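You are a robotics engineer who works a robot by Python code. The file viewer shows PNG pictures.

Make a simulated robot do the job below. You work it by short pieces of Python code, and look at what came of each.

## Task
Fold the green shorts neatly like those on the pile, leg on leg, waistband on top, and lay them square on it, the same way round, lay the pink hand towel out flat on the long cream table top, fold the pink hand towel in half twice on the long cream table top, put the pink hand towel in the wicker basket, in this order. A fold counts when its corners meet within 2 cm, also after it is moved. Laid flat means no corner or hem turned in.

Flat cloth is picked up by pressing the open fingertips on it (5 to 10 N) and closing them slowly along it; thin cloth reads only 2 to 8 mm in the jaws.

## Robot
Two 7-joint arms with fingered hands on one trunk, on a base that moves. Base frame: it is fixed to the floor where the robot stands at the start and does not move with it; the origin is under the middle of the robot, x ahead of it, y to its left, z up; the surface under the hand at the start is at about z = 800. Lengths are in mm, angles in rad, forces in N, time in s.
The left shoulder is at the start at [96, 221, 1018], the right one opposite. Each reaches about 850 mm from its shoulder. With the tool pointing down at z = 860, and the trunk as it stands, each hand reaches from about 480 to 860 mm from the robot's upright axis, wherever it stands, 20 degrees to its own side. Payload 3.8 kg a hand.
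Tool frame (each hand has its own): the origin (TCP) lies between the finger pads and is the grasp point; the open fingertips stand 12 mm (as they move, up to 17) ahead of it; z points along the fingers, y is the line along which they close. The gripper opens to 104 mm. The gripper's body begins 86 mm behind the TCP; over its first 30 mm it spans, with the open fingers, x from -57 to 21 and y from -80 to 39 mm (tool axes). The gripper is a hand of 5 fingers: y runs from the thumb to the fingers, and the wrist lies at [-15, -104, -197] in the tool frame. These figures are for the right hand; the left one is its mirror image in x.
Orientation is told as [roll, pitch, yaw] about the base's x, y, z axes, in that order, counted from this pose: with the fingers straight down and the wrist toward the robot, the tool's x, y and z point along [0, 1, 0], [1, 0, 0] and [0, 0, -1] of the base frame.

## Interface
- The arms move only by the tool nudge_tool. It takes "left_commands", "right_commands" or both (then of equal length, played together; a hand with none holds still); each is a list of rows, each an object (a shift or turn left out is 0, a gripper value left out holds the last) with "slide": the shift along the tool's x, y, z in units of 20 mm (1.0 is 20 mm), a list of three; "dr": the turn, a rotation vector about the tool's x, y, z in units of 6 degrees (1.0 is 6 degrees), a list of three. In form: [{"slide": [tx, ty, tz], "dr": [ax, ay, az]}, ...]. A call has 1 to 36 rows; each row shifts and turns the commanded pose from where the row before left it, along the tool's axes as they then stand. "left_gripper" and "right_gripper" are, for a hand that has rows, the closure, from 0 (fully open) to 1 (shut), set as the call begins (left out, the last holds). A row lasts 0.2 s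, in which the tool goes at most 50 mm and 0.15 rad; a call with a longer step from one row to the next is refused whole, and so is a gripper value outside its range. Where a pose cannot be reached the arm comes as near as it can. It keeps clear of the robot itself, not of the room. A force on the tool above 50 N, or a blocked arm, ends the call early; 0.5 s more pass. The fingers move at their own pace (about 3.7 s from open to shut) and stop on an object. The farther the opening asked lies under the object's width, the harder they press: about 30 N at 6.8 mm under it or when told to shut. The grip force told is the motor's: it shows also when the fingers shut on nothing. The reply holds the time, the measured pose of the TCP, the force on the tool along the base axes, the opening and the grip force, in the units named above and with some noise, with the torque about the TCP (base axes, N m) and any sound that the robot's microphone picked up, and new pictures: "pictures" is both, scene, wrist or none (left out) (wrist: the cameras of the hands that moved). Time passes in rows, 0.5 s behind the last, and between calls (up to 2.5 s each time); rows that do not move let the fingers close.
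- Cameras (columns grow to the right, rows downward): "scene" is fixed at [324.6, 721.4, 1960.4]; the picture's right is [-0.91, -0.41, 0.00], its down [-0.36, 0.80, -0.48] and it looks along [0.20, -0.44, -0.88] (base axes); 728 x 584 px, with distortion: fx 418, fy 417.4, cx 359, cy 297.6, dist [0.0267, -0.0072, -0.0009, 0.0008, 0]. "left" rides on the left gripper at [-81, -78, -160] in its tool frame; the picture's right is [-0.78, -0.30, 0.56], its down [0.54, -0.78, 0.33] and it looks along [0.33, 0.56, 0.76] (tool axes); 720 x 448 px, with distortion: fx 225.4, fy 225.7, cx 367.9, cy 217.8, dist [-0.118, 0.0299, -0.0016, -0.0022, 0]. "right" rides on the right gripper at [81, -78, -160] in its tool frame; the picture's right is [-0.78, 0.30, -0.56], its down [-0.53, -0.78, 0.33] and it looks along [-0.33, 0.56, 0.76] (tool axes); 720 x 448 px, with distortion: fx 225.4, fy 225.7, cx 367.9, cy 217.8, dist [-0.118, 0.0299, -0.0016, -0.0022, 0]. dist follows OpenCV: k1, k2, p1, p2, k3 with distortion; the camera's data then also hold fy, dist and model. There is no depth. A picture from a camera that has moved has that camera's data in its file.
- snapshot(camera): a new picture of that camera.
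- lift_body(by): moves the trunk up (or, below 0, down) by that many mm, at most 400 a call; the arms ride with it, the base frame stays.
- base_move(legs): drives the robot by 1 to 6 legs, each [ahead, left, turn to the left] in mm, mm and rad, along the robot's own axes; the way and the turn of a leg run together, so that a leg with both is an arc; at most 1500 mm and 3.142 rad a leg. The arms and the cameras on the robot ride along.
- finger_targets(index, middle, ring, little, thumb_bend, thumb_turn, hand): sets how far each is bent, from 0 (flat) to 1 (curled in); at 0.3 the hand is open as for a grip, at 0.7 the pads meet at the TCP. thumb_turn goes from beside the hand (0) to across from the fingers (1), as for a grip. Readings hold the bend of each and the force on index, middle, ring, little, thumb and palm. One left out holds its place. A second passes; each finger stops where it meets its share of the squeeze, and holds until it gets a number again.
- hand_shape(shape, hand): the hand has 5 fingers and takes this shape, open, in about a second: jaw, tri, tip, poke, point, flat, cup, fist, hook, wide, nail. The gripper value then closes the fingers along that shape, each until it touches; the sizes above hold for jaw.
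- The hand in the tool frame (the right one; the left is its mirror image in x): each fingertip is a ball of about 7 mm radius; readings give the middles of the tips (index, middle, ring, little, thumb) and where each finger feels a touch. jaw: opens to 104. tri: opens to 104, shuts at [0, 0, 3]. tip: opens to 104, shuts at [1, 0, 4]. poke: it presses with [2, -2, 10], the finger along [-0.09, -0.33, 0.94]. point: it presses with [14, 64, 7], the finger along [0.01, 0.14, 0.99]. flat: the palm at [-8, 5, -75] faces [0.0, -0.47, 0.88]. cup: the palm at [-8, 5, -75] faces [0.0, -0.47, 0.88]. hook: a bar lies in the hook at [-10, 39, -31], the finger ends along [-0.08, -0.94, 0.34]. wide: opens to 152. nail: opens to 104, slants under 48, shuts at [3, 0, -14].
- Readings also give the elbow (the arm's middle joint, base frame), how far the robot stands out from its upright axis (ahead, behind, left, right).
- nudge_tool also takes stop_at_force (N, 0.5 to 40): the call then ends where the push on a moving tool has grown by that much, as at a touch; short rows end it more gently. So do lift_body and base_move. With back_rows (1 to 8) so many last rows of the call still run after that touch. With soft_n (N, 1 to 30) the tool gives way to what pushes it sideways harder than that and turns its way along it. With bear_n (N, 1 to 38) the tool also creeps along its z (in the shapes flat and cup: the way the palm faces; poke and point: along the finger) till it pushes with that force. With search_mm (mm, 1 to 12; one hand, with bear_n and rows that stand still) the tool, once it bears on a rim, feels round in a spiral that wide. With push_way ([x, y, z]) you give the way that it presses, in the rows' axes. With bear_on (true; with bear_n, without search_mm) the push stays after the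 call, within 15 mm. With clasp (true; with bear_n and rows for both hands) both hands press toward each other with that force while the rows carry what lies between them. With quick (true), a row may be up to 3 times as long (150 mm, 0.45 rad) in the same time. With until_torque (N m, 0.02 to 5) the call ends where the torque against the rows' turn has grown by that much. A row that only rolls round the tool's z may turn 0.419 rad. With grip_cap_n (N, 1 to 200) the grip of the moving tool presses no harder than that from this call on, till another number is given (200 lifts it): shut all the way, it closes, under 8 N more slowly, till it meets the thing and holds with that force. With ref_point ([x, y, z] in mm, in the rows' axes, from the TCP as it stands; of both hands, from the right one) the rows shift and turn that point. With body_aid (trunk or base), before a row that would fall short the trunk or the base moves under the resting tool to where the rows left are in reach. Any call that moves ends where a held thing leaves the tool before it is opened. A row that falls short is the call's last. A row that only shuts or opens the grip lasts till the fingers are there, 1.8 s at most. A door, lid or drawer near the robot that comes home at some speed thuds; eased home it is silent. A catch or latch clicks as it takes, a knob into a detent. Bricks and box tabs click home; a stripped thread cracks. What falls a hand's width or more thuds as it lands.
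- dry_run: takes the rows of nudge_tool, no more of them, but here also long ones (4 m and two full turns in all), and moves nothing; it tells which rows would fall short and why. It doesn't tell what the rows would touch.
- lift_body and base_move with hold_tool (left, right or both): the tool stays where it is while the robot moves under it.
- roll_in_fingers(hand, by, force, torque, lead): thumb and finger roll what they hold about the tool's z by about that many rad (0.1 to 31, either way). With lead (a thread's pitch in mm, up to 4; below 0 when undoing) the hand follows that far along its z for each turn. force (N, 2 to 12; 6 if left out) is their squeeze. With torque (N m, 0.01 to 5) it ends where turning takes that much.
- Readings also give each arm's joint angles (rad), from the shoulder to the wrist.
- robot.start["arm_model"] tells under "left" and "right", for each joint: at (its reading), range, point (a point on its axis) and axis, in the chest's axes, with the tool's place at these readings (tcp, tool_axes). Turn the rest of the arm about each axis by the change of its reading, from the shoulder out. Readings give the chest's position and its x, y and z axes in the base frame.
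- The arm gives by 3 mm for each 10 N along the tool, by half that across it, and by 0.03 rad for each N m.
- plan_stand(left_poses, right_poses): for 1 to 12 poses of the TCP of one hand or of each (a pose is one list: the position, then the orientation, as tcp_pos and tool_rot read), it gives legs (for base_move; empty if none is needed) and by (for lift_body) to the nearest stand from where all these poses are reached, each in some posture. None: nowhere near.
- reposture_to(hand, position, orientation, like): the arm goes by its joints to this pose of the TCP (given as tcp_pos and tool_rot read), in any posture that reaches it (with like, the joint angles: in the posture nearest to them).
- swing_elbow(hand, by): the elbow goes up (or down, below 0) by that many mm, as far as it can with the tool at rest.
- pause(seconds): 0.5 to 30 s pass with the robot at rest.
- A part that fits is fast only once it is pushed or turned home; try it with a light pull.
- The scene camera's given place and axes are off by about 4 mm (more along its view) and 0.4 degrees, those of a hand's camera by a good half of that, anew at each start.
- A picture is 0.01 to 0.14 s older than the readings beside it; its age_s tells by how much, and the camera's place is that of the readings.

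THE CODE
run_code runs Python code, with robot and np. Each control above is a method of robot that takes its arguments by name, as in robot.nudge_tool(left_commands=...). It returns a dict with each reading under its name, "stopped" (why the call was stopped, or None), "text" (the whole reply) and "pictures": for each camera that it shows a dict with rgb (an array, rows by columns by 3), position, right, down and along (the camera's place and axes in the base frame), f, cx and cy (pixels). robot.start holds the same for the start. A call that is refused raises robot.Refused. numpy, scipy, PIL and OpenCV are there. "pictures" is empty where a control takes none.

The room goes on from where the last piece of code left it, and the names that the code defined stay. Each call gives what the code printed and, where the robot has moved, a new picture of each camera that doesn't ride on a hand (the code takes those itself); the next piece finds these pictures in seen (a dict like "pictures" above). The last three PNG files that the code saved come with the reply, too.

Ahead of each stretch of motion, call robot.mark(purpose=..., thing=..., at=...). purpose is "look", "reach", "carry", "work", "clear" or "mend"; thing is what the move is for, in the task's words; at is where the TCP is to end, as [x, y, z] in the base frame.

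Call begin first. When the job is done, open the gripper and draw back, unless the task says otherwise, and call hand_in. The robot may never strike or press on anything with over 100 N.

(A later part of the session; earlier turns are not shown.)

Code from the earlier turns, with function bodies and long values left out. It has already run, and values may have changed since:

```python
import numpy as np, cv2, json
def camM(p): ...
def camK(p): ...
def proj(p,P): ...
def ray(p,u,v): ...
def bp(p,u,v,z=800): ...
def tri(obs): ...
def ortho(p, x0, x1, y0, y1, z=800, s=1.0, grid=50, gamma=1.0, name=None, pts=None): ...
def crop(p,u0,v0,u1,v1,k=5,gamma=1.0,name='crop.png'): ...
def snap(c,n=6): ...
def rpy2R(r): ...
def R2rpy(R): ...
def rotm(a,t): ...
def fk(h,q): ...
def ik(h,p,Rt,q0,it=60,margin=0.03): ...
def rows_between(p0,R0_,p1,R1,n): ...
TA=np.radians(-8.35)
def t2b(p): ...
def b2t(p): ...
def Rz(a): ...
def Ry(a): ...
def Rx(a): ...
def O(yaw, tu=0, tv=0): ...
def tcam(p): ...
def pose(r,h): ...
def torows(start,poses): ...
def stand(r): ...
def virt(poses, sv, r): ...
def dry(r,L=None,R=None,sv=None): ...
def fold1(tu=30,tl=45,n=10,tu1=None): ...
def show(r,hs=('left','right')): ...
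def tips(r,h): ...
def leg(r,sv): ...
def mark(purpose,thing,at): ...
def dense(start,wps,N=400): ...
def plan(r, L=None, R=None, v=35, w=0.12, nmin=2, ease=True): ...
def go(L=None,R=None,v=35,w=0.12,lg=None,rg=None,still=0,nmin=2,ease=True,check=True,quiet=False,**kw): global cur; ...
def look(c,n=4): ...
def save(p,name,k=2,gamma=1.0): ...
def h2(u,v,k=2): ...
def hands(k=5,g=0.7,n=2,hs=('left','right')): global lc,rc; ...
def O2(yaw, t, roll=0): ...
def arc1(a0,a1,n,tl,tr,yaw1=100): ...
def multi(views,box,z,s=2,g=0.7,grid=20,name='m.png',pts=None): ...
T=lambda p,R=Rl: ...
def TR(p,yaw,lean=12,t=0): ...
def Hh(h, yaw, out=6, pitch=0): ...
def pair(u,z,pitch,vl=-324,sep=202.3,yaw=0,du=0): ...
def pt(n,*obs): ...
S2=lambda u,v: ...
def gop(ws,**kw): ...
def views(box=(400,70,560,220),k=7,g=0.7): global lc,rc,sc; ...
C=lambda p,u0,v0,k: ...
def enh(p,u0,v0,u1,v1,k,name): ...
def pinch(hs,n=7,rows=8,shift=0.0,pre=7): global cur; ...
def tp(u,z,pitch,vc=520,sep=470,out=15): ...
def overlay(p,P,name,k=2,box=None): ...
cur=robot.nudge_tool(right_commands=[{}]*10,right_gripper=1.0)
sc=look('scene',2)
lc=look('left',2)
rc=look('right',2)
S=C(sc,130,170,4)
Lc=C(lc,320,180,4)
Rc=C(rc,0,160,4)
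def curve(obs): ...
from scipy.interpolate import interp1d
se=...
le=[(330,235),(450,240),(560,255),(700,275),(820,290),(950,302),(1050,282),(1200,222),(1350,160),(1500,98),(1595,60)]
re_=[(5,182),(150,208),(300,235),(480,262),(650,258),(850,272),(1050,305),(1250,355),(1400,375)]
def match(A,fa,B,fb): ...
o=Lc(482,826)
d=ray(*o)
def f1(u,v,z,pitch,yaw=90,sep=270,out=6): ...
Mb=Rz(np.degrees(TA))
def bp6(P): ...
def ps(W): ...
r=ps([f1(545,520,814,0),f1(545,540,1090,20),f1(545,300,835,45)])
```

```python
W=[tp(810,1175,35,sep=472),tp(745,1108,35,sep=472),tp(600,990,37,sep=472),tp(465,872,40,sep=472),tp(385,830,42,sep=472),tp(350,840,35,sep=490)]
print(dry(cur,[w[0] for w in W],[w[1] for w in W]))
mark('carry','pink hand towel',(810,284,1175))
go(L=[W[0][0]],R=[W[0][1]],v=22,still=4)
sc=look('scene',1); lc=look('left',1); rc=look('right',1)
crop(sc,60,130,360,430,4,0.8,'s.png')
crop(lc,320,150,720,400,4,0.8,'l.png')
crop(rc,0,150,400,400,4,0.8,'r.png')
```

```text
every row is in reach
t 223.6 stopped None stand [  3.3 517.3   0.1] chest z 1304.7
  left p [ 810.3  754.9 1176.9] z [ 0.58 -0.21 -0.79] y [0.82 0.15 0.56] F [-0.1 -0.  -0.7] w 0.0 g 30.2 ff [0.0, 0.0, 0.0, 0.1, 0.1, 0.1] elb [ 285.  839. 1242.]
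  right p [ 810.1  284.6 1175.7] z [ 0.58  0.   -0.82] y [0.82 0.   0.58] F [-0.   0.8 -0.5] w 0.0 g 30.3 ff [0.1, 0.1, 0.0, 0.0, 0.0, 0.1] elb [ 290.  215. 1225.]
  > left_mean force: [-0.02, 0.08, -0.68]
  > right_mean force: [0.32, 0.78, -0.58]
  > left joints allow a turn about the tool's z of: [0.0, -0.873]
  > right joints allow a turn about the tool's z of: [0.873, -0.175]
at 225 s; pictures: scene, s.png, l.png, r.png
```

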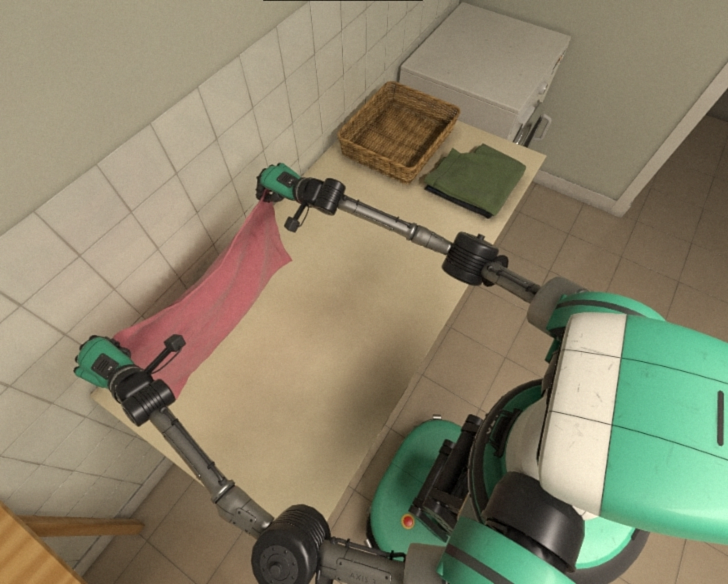

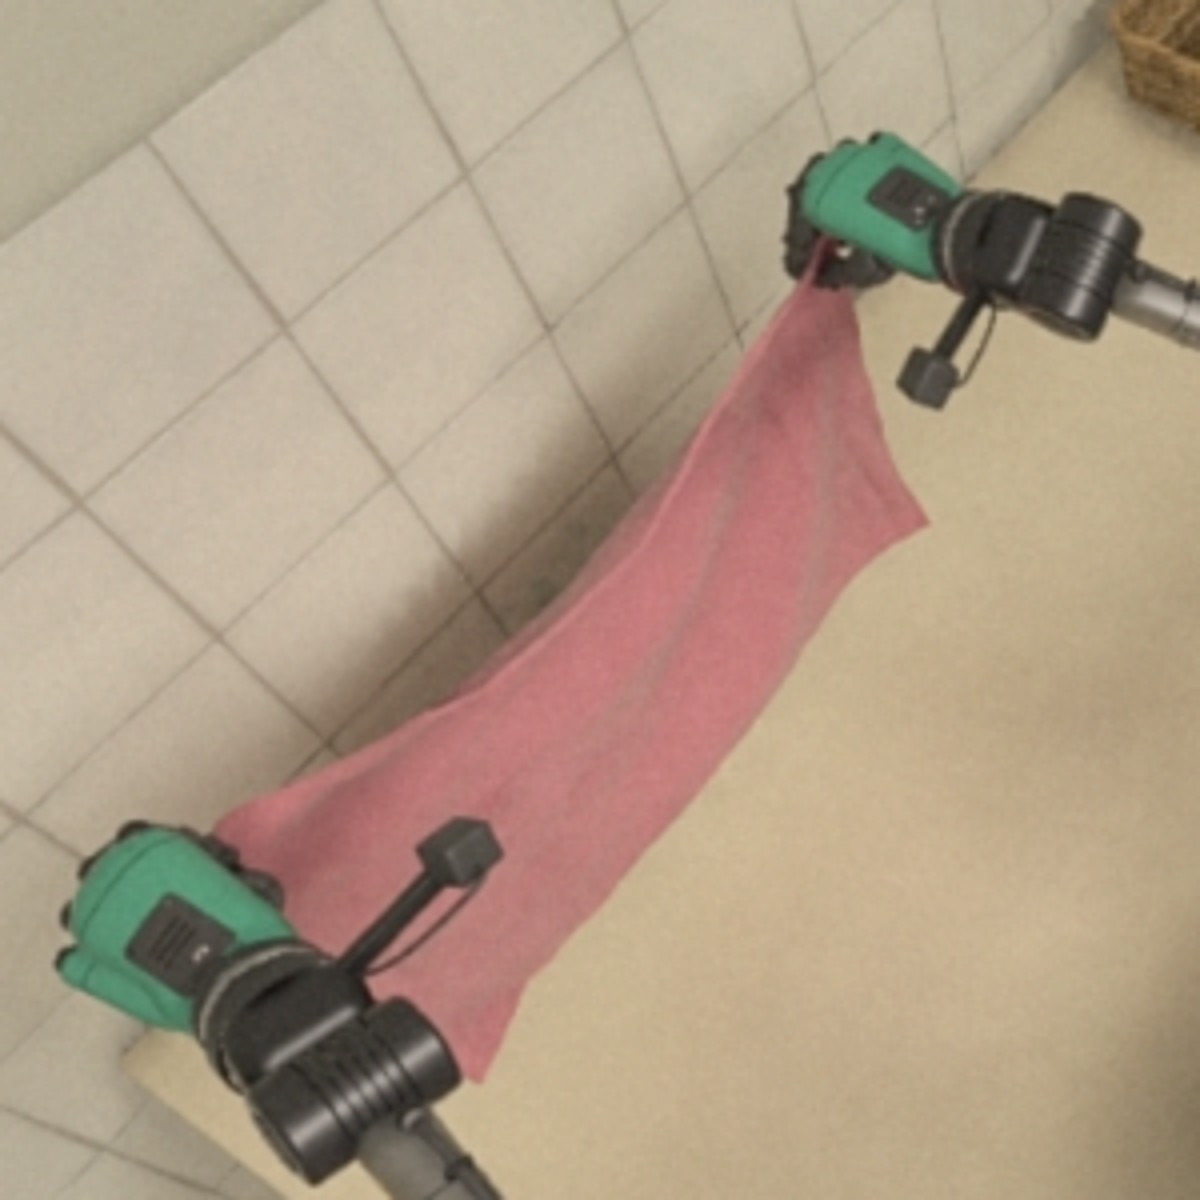

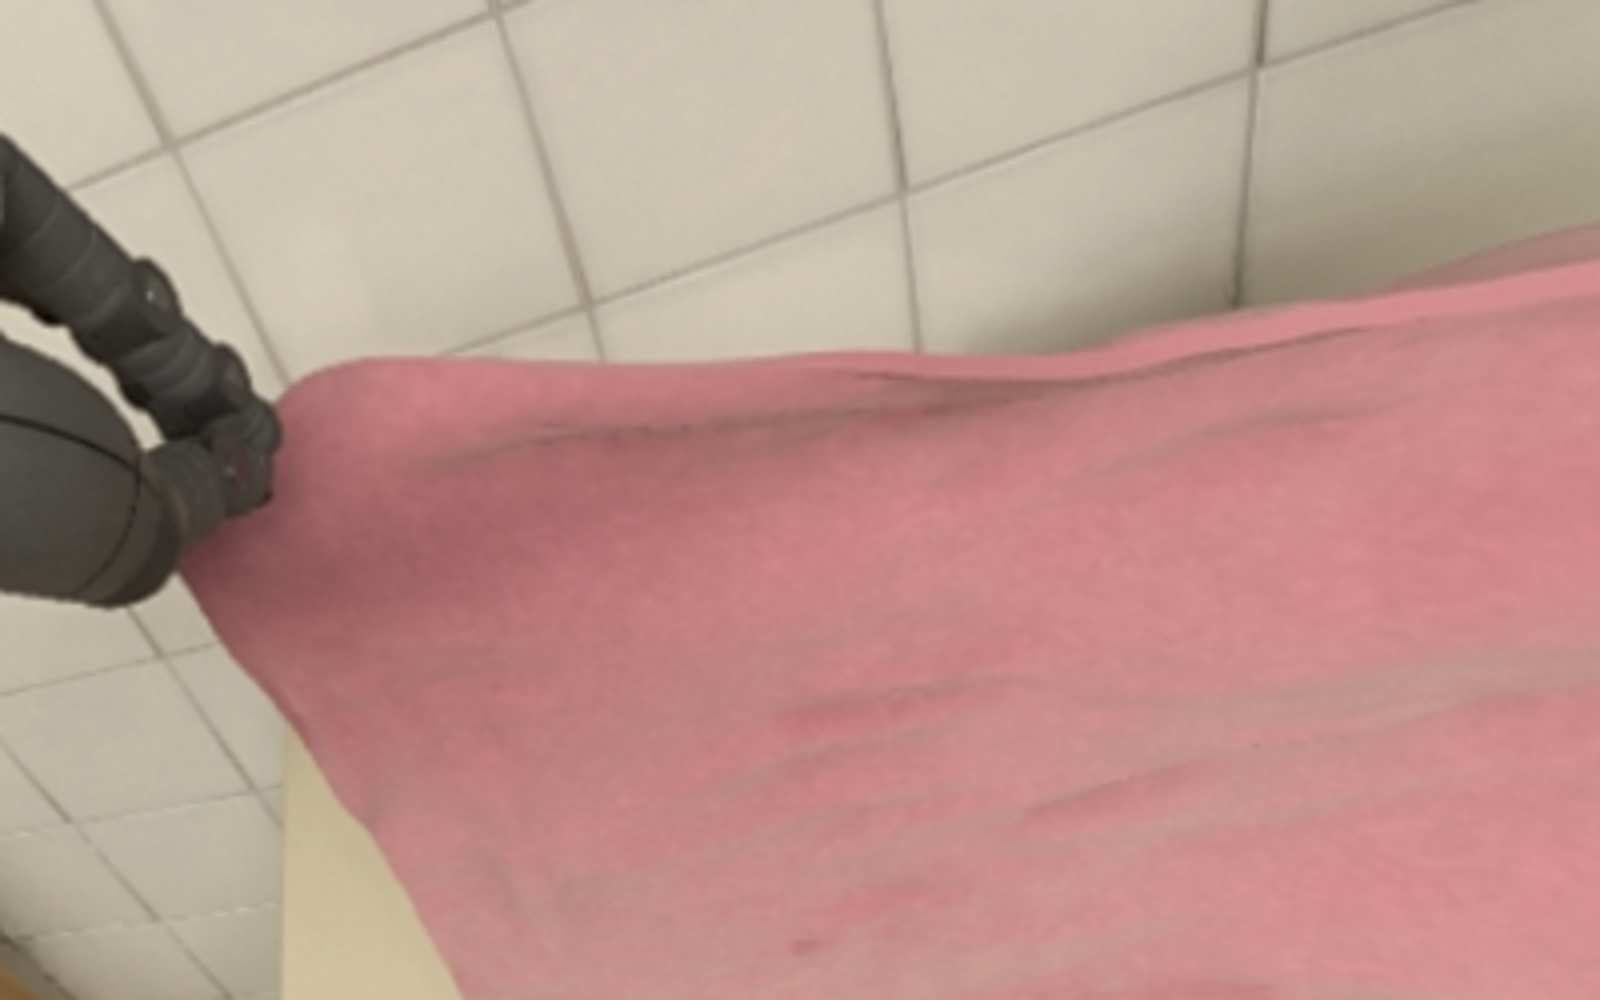

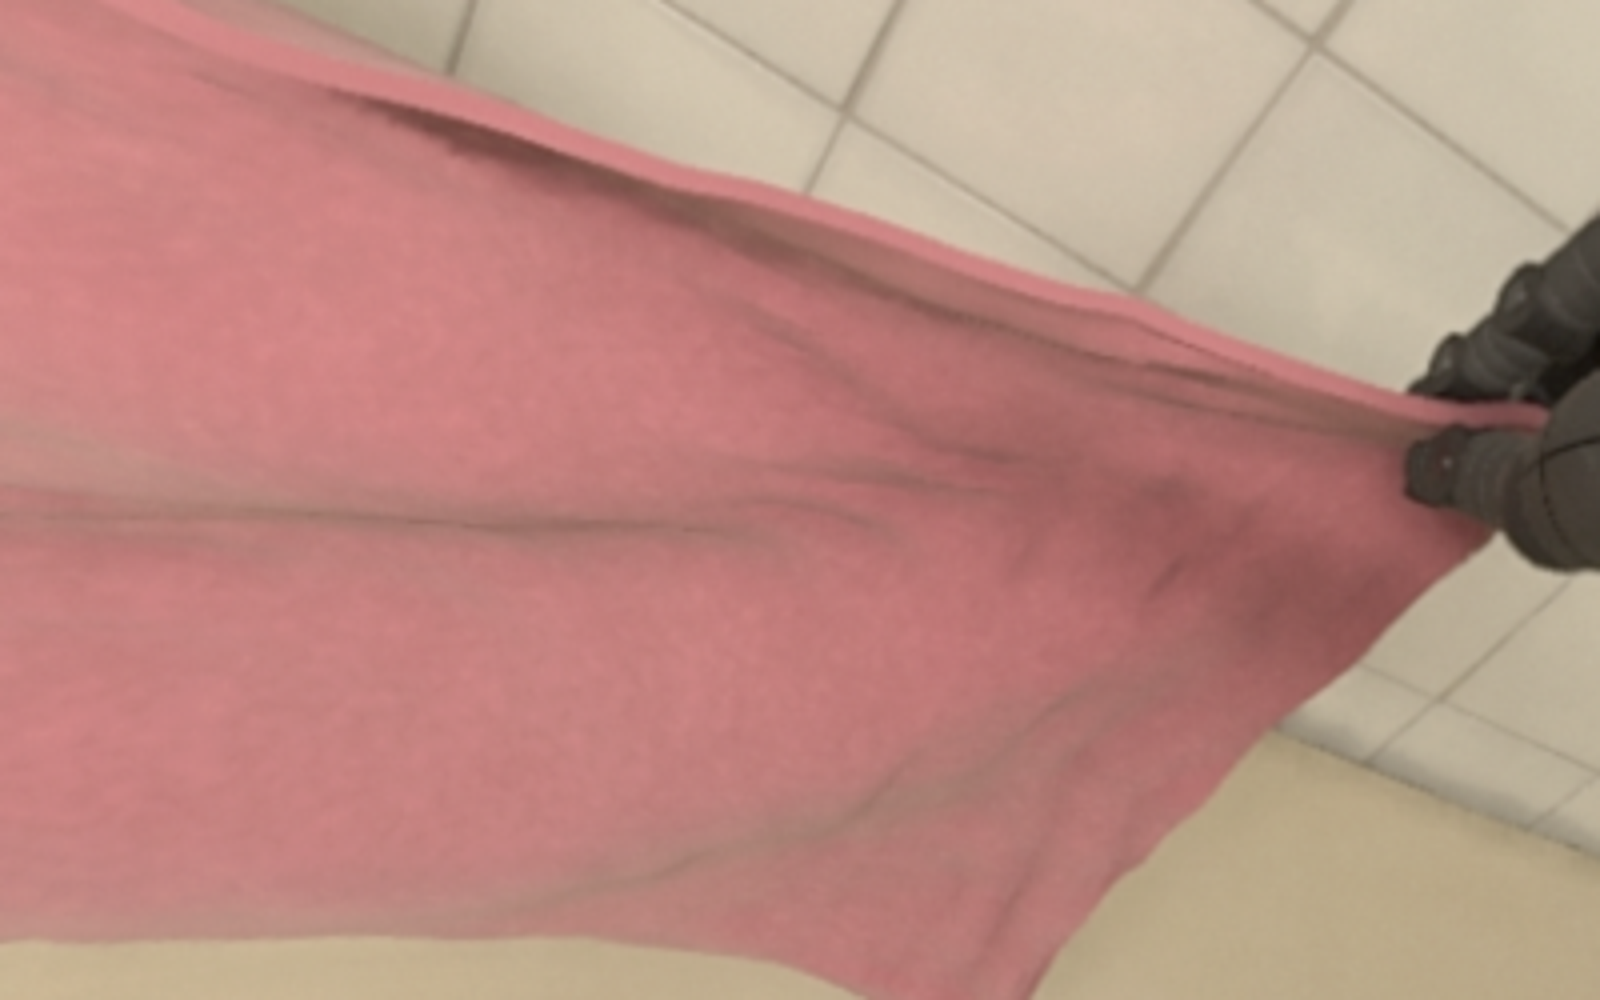

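```python
sc=look('scene',2); lc=look('left',2); rc=look('right',2)
crop(sc,60,130,360,430,4,0.8,'s.png')
crop(lc,320,200,720,448,4,0.8,'l.png')
crop(rc,0,130,400,448,4,0.8,'r.png')
```

```text
at 228 s; pictures: s.png, l.png, r.png
```

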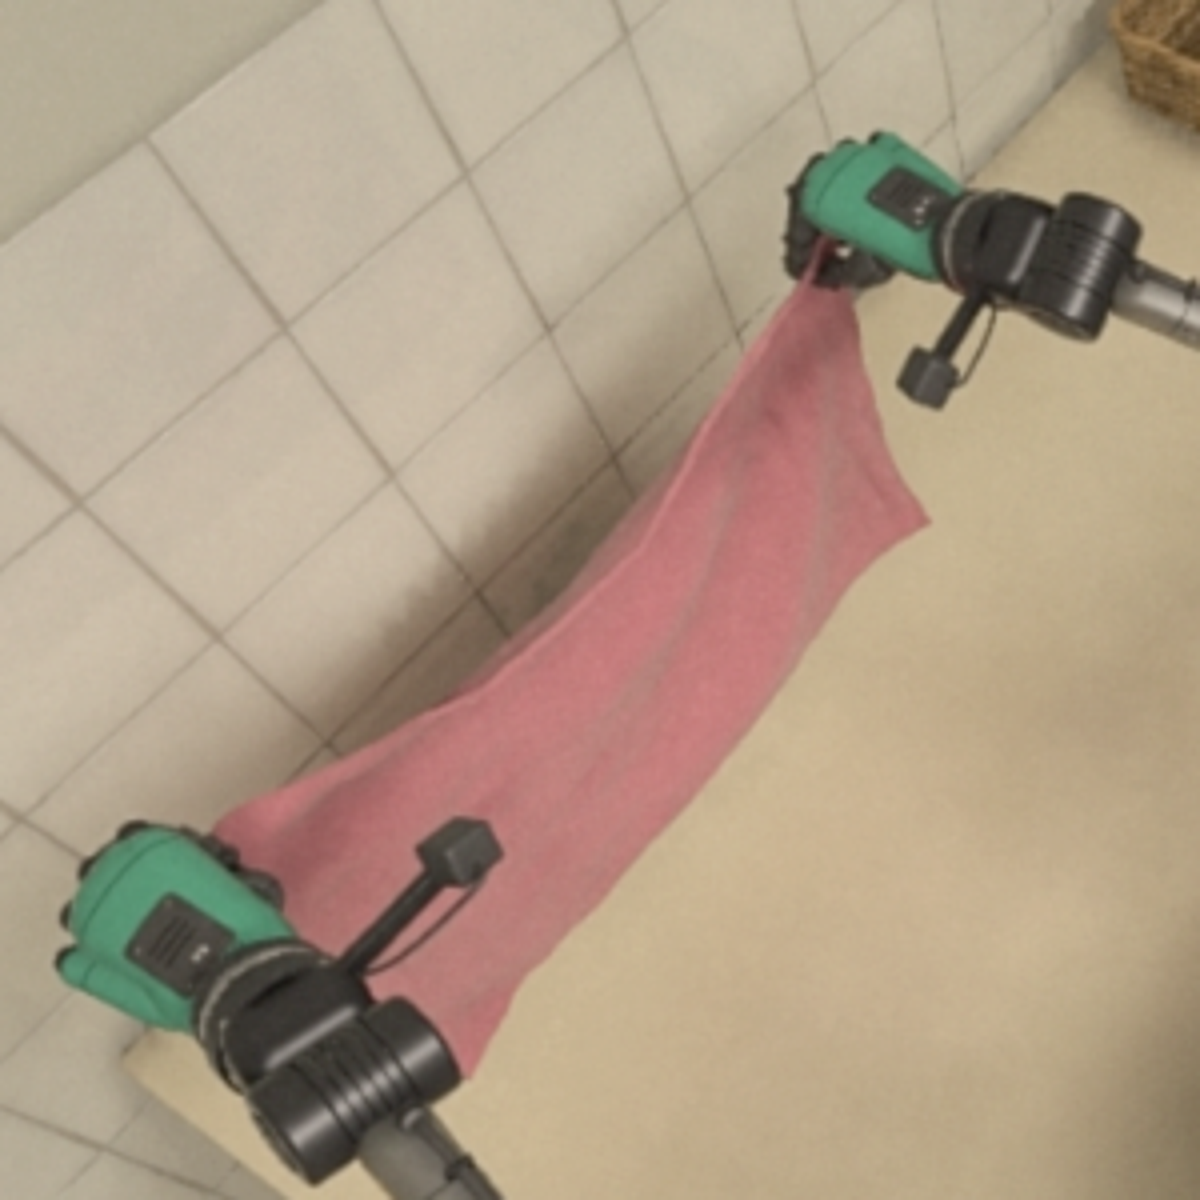

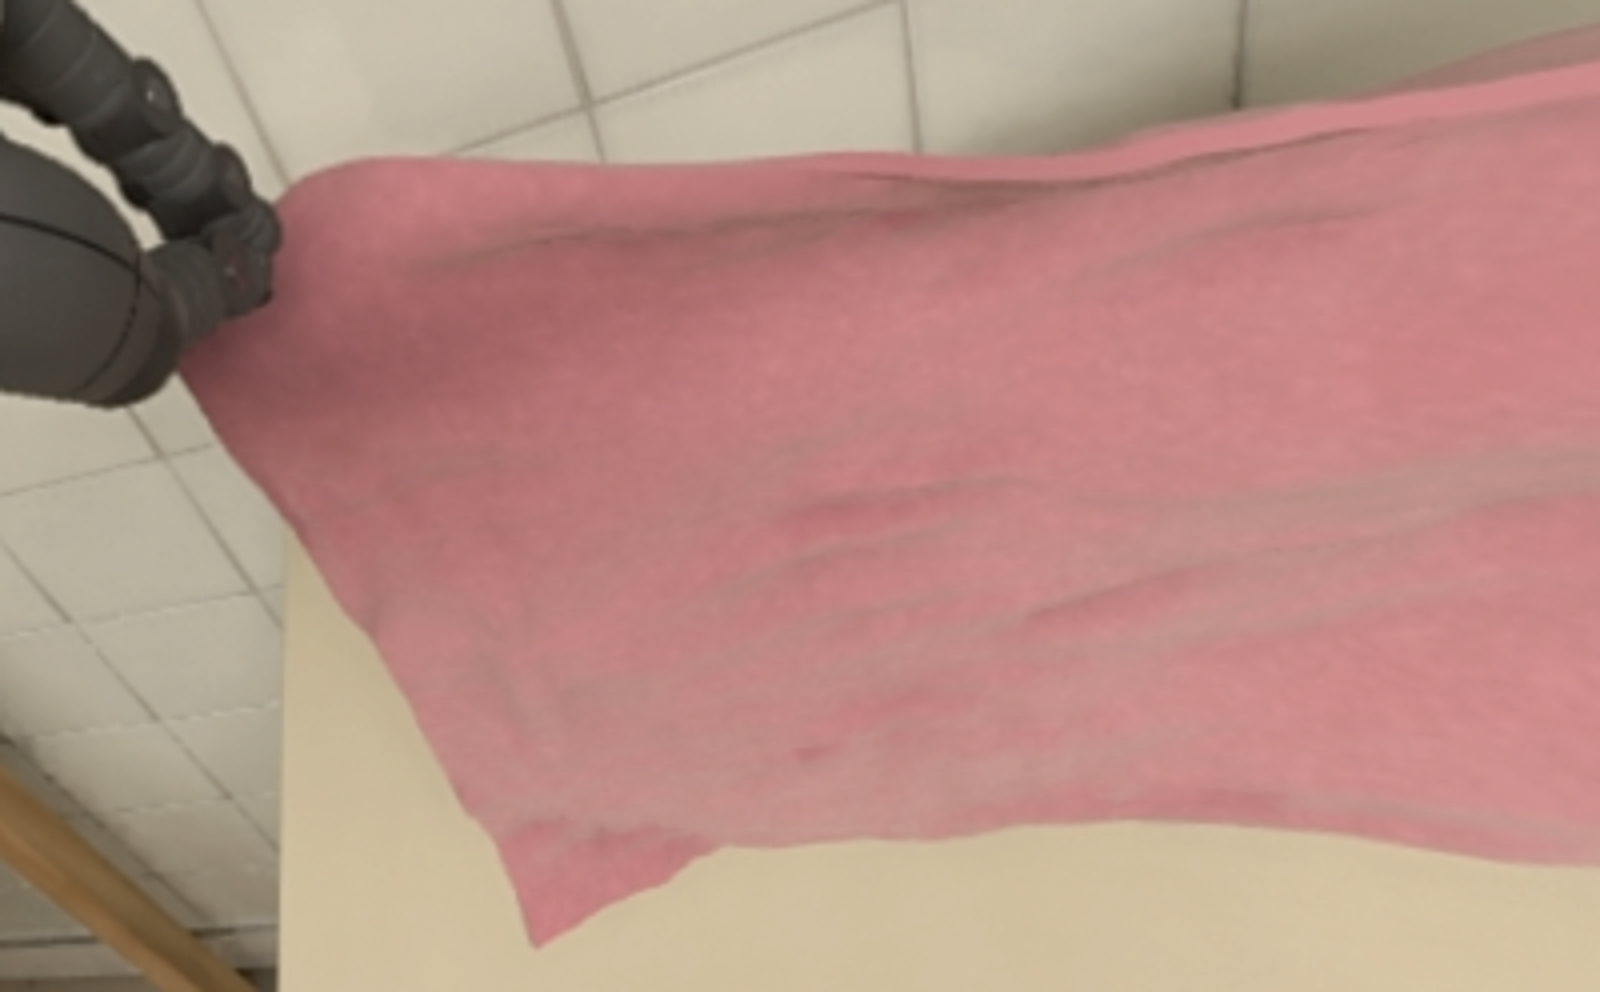

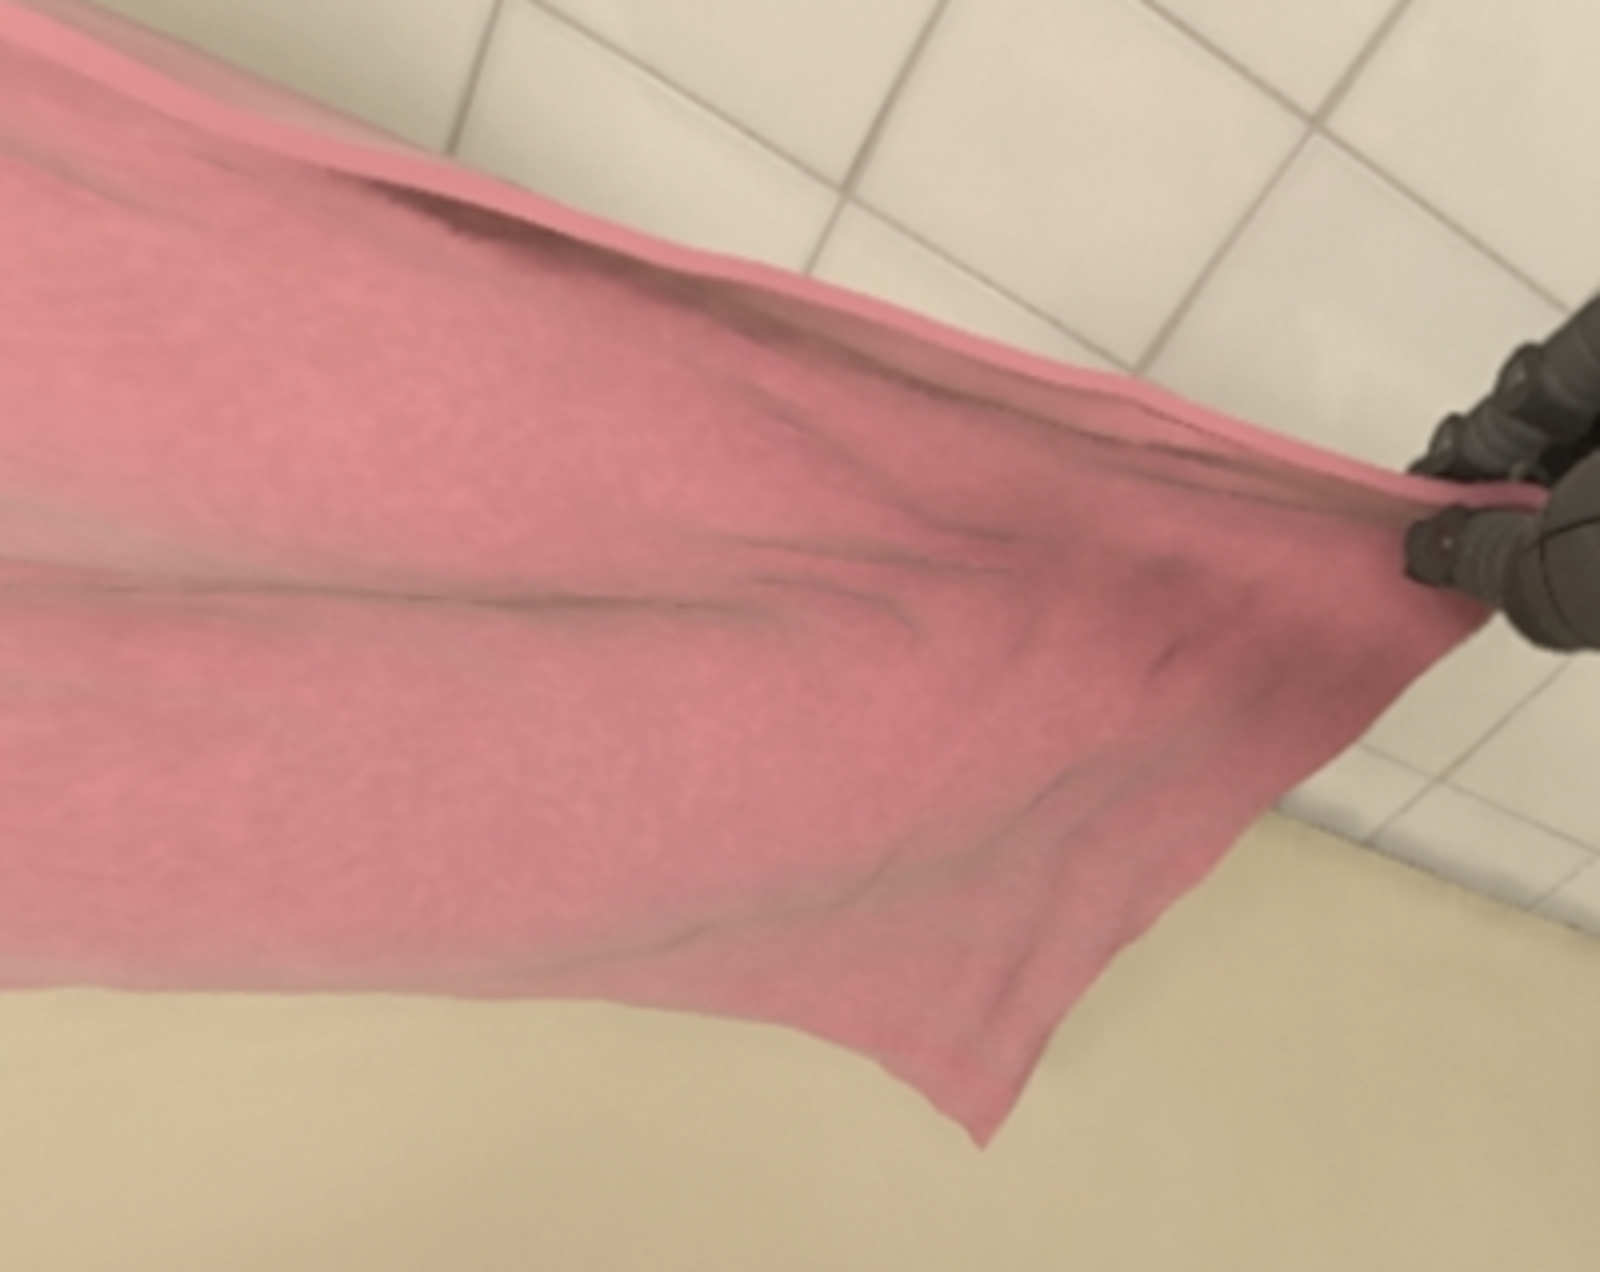

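```python
S=C(sc,60,130,4); Lc=C(lc,320,200,4); Rc=C(rc,0,130,4)
a_=pt('lower right',S(932,522),Rc(983,1151)); b_=pt('lower left',S(469,1080),Lc(537,950)); print(np.linalg.norm(a_-b_))
se=[(250,803),(330,768),(400,733),(470,695),(520,660)]
le=[(380,160),(550,162),(700,166),(860,165),(1050,170),(1200,140),(1350,112),(1595,75)]
match(se,S,le,Lc); print()
se=[(570,612),(630,552),(690,455),(740,375),(790,305)]
re_=[(5,20),(200,112),(450,182),(700,265),(950,340),(1150,395),(1400,482)]
match(se,S,re_,Rc); print()
sb=[(530,972),(600,905),(690,805),(760,712),(810,640),(860,572)]
match(sb[:3],S,[(720,847),(950,838),(1130,820),(1350,835),(1595,866)],Lc)
match(sb[2:],S,[(5,988),(300,994),(600,1002),(780,1024),(880,1062)],Rc)
```

```text
lower right [794.7 249.  860.7] [4.5 4.5]
lower left [782.6 763.5 856.4] [2.6 2.6]
514.6404214808373
(250, 803) [ 815.  718. 1178.] [1.2 1.2] 0
(330, 768) [ 795.  684. 1178.] [0.1 0.1] 31
(400, 733) [ 786.  649. 1169.] [0.1 0.1] 72
(470, 695) [ 780.  610. 1157.] [0.1 0.1] 112
(520, 660) [ 769.  581. 1161.] [0. 0.] 162

(570, 612) [ 807.  528. 1112.] [5.2 5.2] 0
(630, 552) [ 776.  490. 1147.] [0.3 0.3] 0
(690, 455) [ 787.  422. 1155.] [0. 0.] 100
(740, 375) [ 789.  368. 1171.] [0. 0.] 150
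(790, 305) [ 787.  318. 1186.] [0.2 0.2] 192

(530, 972) [808. 689. 845.] [0.1 0.1] 0
(600, 905) [808. 624. 833.] [0. 0.] 41
(690, 805) [807. 529. 829.] [0.1 0.1] 125
(690, 805) [835. 518. 772.] [2. 2.] 0
(760, 712) [819. 439. 818.] [0. 0.] 63
(810, 640) [848. 355. 780.] [0.1 0.1] 128
(860, 572) [835. 295. 815.] [0.1 0.1] 192
at 228 s; pictures: none, as the robot has not moved
```

```python
W=[tp(700,1112,35,sep=480),tp(560,990,38,sep=482),tp(435,866,41,sep=482),tp(378,830,42,sep=482)]
mark('work','pink hand towel',(378,279,830))
go(L=[w[0] for w in W],R=[w[1] for w in W],v=22,still=3)
sc=look('scene',3); lc=look('left',2); rc=look('right',2)
ortho(sc,280,800,200,850,z=803,s=2,grid=50,gamma=0.8,name='s.png')
save(lc,'l.png',2,0.8); save(rc,'r.png',2,0.8)
```

```text
t 234.0 stopped None stand [  3.3 517.3   0.1] chest z 1303.9
  left p [378.3 762.7 829.5] z [ 0.67 -0.19 -0.72] y [0.74 0.17 0.65] F [ 0.2 -0.1 -0.2] w 0.0 g 30.1 ff [0.1, 0.0, 0.0, 0.0, 0.0, 0.0] elb [-116.  716. 1043.]
  right p [376.4 279.3 830.8] z [ 0.67 -0.   -0.74] y [0.74 0.   0.67] F [ 0.3  0.7 -0.1] w 0.0 g 30.1 ff [0.0, 0.0, 0.1, 0.1, 0.0, 0.0] elb [ -98.  156. 1071.]
  > left_mean force: [0.15, -0.12, -0.09]
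  > right_mean force: [0.22, 0.64, 0.06]
  > left joints allow a turn about the tool's z of: [4.189, -0.349]
  > right joints allow a turn about the tool's z of: [1.047, -1.396]
at 234 s; pictures: scene, s.png, l.png, r.png
```

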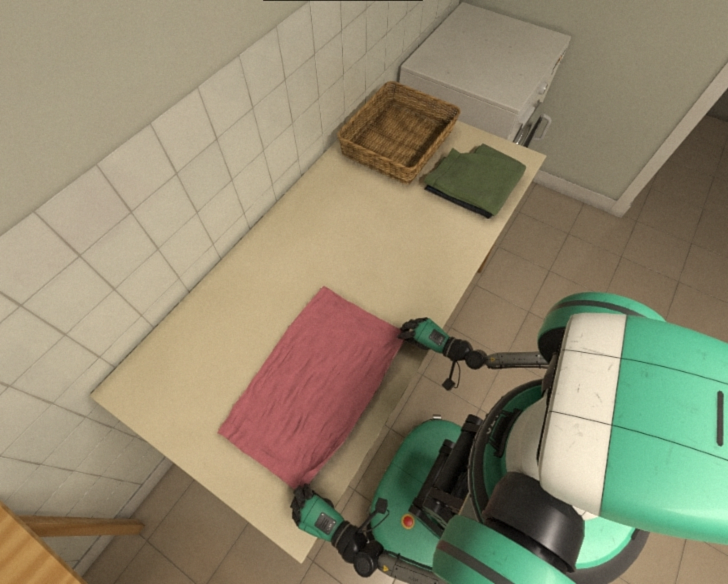

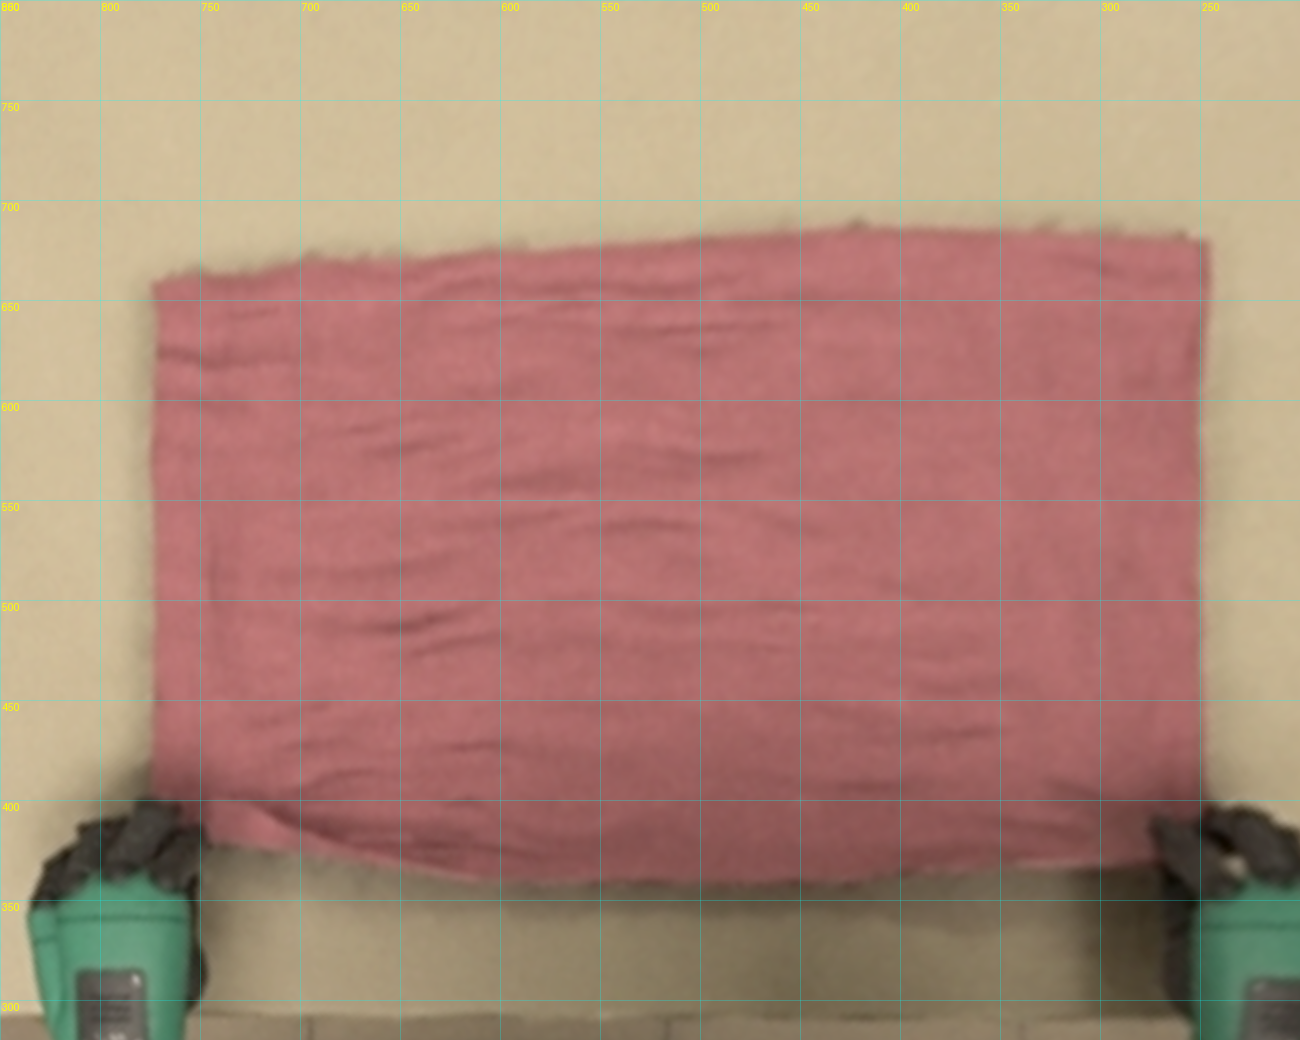

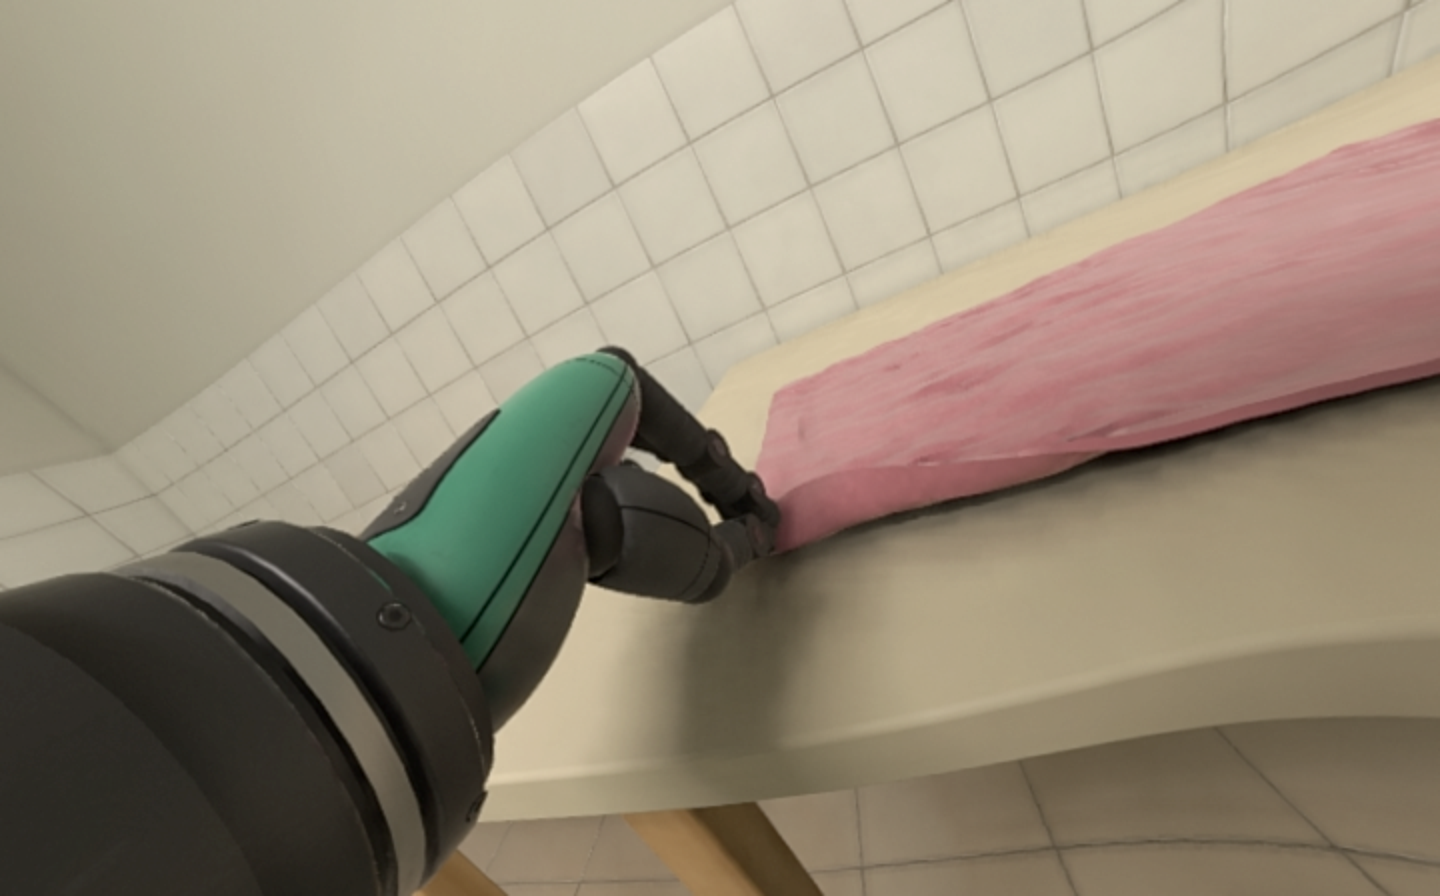

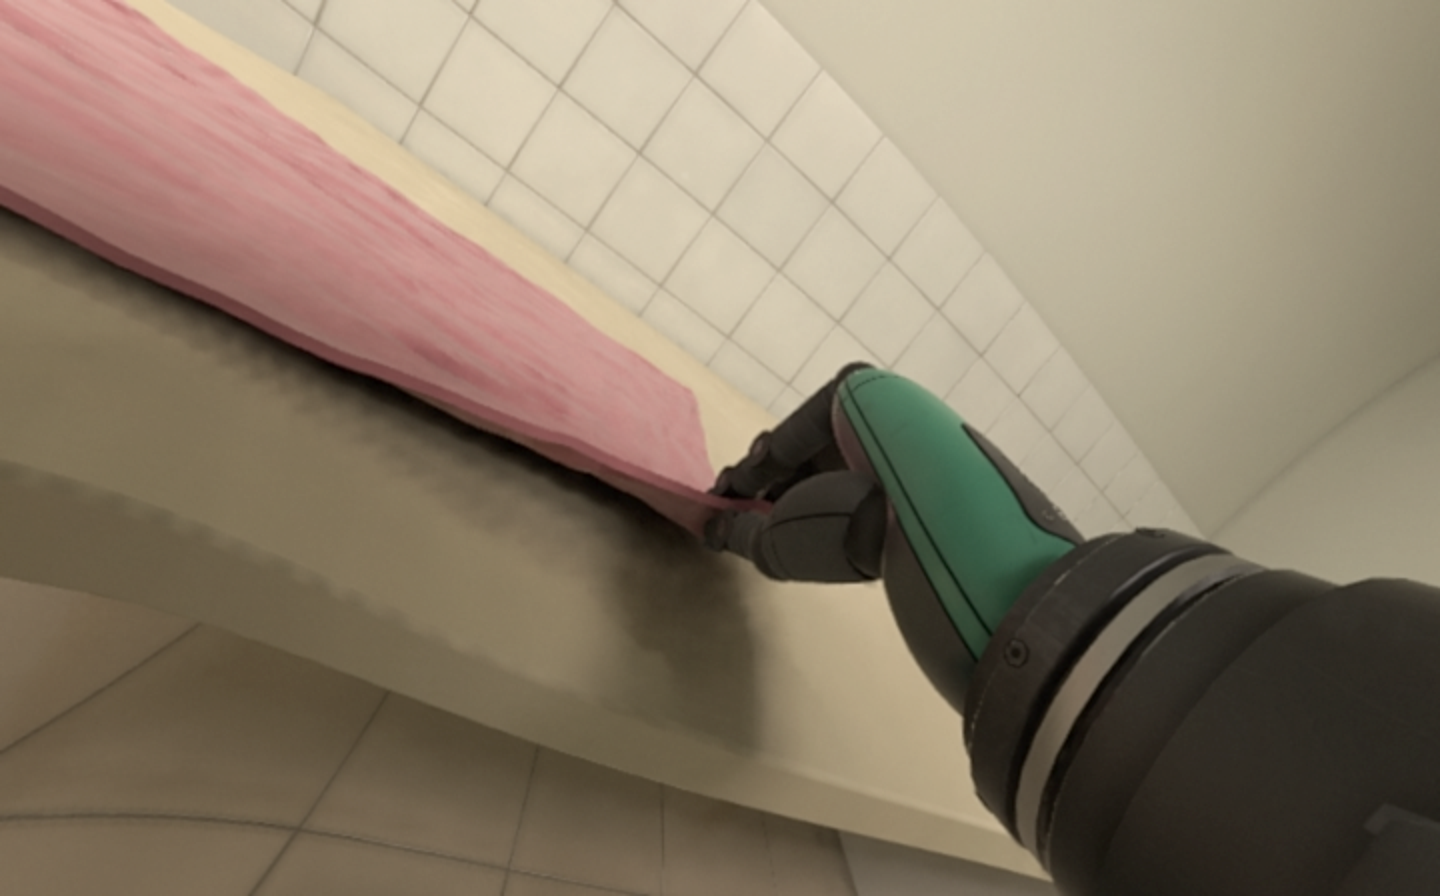

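```python
sc=look('scene',8); lc=look('left',4)
ortho(sc,320,480,600,860,z=820,s=5,grid=20,gamma=0.6,name='s.png',pts=[t for t in tips(cur,'left')])
enh(lc,340,190,580,310,6,'l.png')
print(tips(cur,'left').round(1)); print(tips(cur,'right').round(1))
```

```text
[[378.2 757.  828.5]
 [383.7 769.3 827.3]
 [378.6 789.8 821.8]
 [371.9 807.6 828.2]
 [374.3 761.1 821.7]]
[[383.6 287.2 830.9]
 [381.8 265.3 830.9]
 [376.6 251.8 830.1]
 [369.2 236.7 840.5]
 [375.2 279.  824.3]]
at 234 s; pictures: s.png, l.png
```

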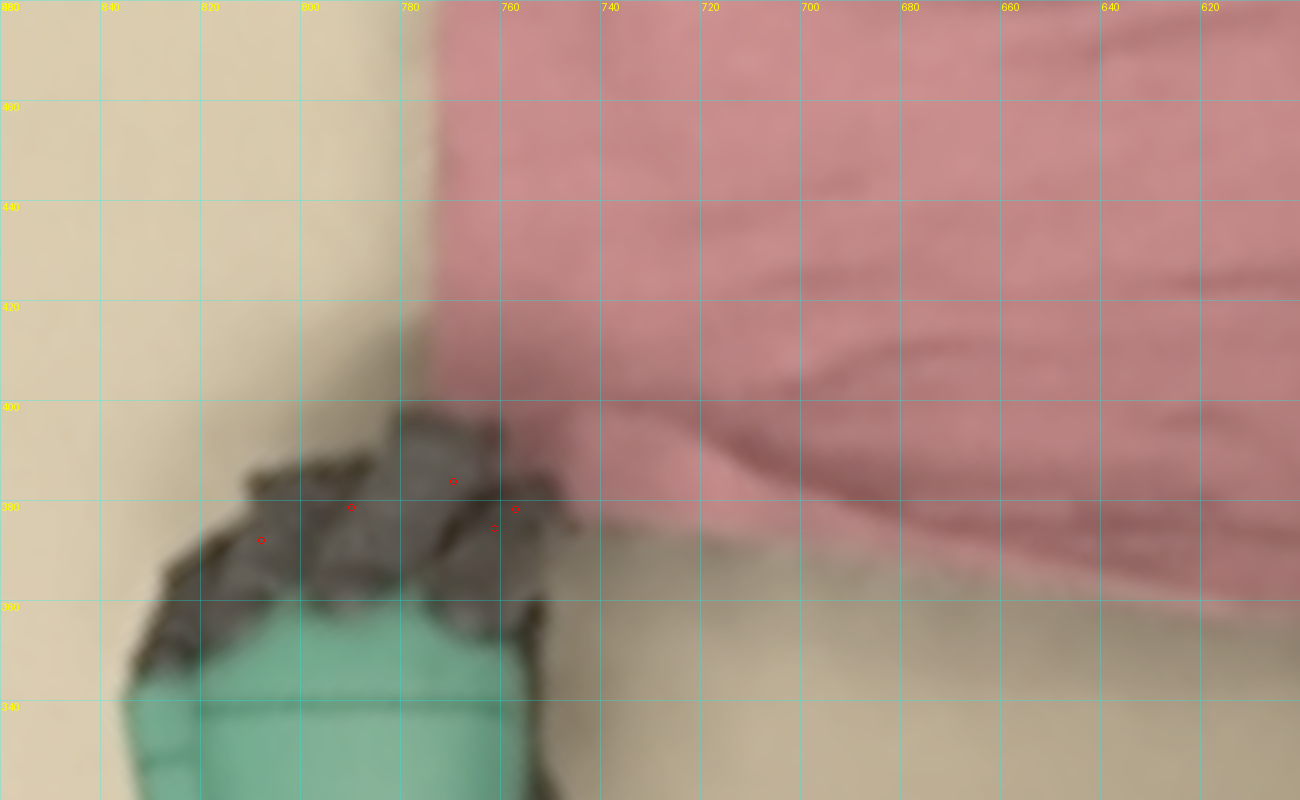

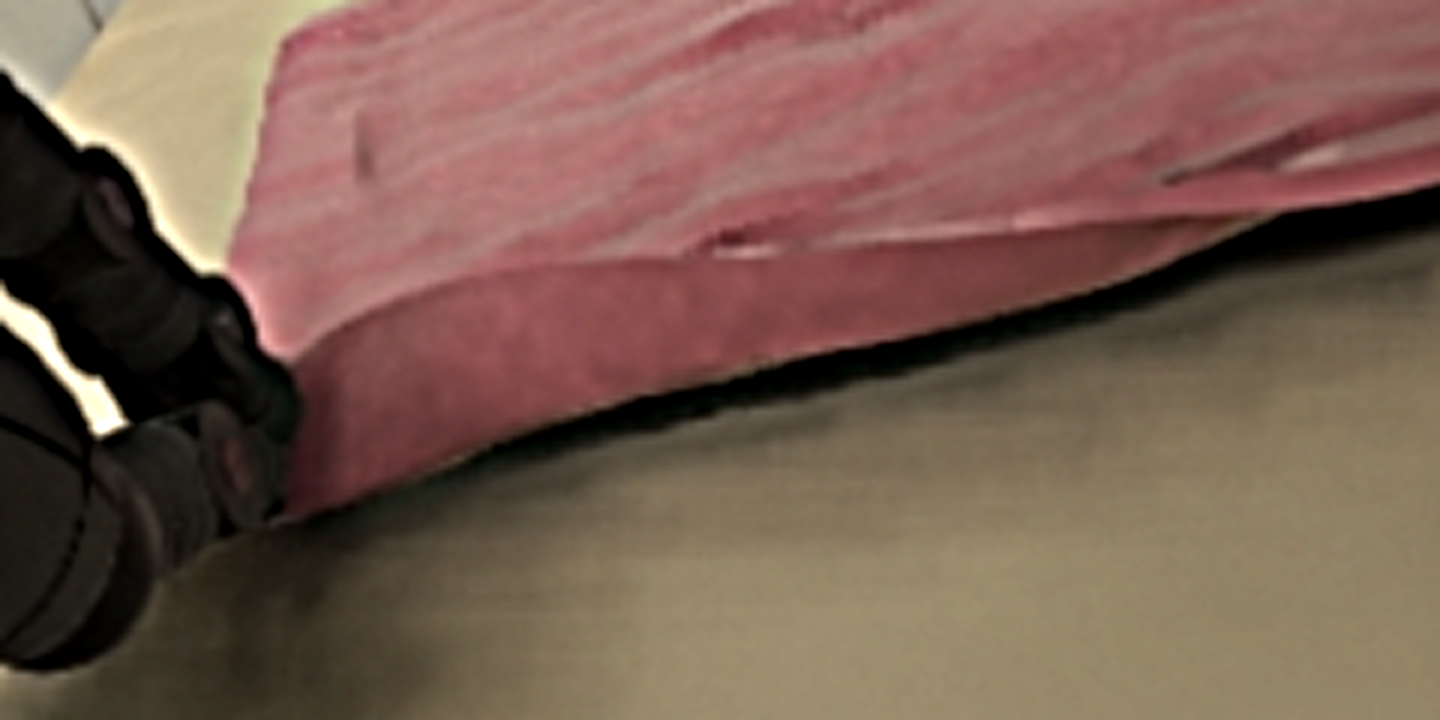

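```python
mark('clear','pink hand towel',(325,255,845))
pl,Rl=pose(cur,'left'); pr,Rr=pose(cur,'right')
rowsL=torows((pl,Rl),[(pl+[0,0,1],Rl),(pl+[0,0,2],Rl),(pl+[0,0,3],Rl)]+[(pl+[0,0,4],Rl)]*9)
rowsR=torows((pr,Rr),[(pr,Rr)]*6+[(pr+np.array([-52,-26,6])*f,Rr) for f in (0.1,0.3,0.55,0.8,0.95,1.0)])
print(robot.dry_run(left_commands=rowsL,right_commands=rowsR)['text'][:300])
cur=robot.nudge_tool(left_commands=rowsL,right_commands=rowsR,left_gripper=0.66,right_gripper=0.72)
show(cur)
sc=look('scene',6); lc=look('left',4); rc=look('right',3)
ortho(sc,280,800,200,850,z=805,s=2,grid=50,gamma=0.7,name='s.png')
enh(lc,340,190,580,310,6,'l.png'); enh(rc,180,170,420,300,6,'r.png')
print(tips(cur,'left').round(1))
```

```text
every row is in reach
left fingertips at the last pose, as now bent (base frame): [[484.0, 693.0, 832.0], [491.0, 706.0, 830.0], [489.0, 727.0, 825.0], [486.0, 744.0, 831.0], [481.0, 698.0, 825.0]]
right fingertips at the last pose, as now bent (base frame): [[367.0, 210.0, 838.0], [362.0, 189.0, 83
t 238.2 stopped None stand [  3.3 517.3   0.1] chest z 1304.2
  left p [377.9 762.9 832.8] z [ 0.67 -0.19 -0.72] y [0.74 0.17 0.65] F [ 0.   0.5 -0.6] w 35.1 g 0.0 ff [0.0, 0.1, 0.1, 0.0, 0.0, 0.0] elb [-122.  734. 1045.]
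  right p [325.4 253.5 837.7] z [ 0.67 -0.   -0.74] y [0.74 0.   0.67] F [ 0.  -0.1 -0.4] w 30.8 g 0.1 ff [0.1, 0.0, 0.0, 0.0, 0.0, 0.0] elb [-121.  122. 1111.]
  > left joints allow a turn about the tool's z of: [4.189, -0.524]
  > right joints allow a turn about the tool's z of: [1.571, -1.571]
[[399.  760.4 847.2]
 [399.7 776.5 844.3]
 [396.8 793.7 841.7]
 [390.4 811.3 847. ]
 [360.8 757.8 814.1]]
at 238 s; pictures: scene, s.png, l.png, r.png
```

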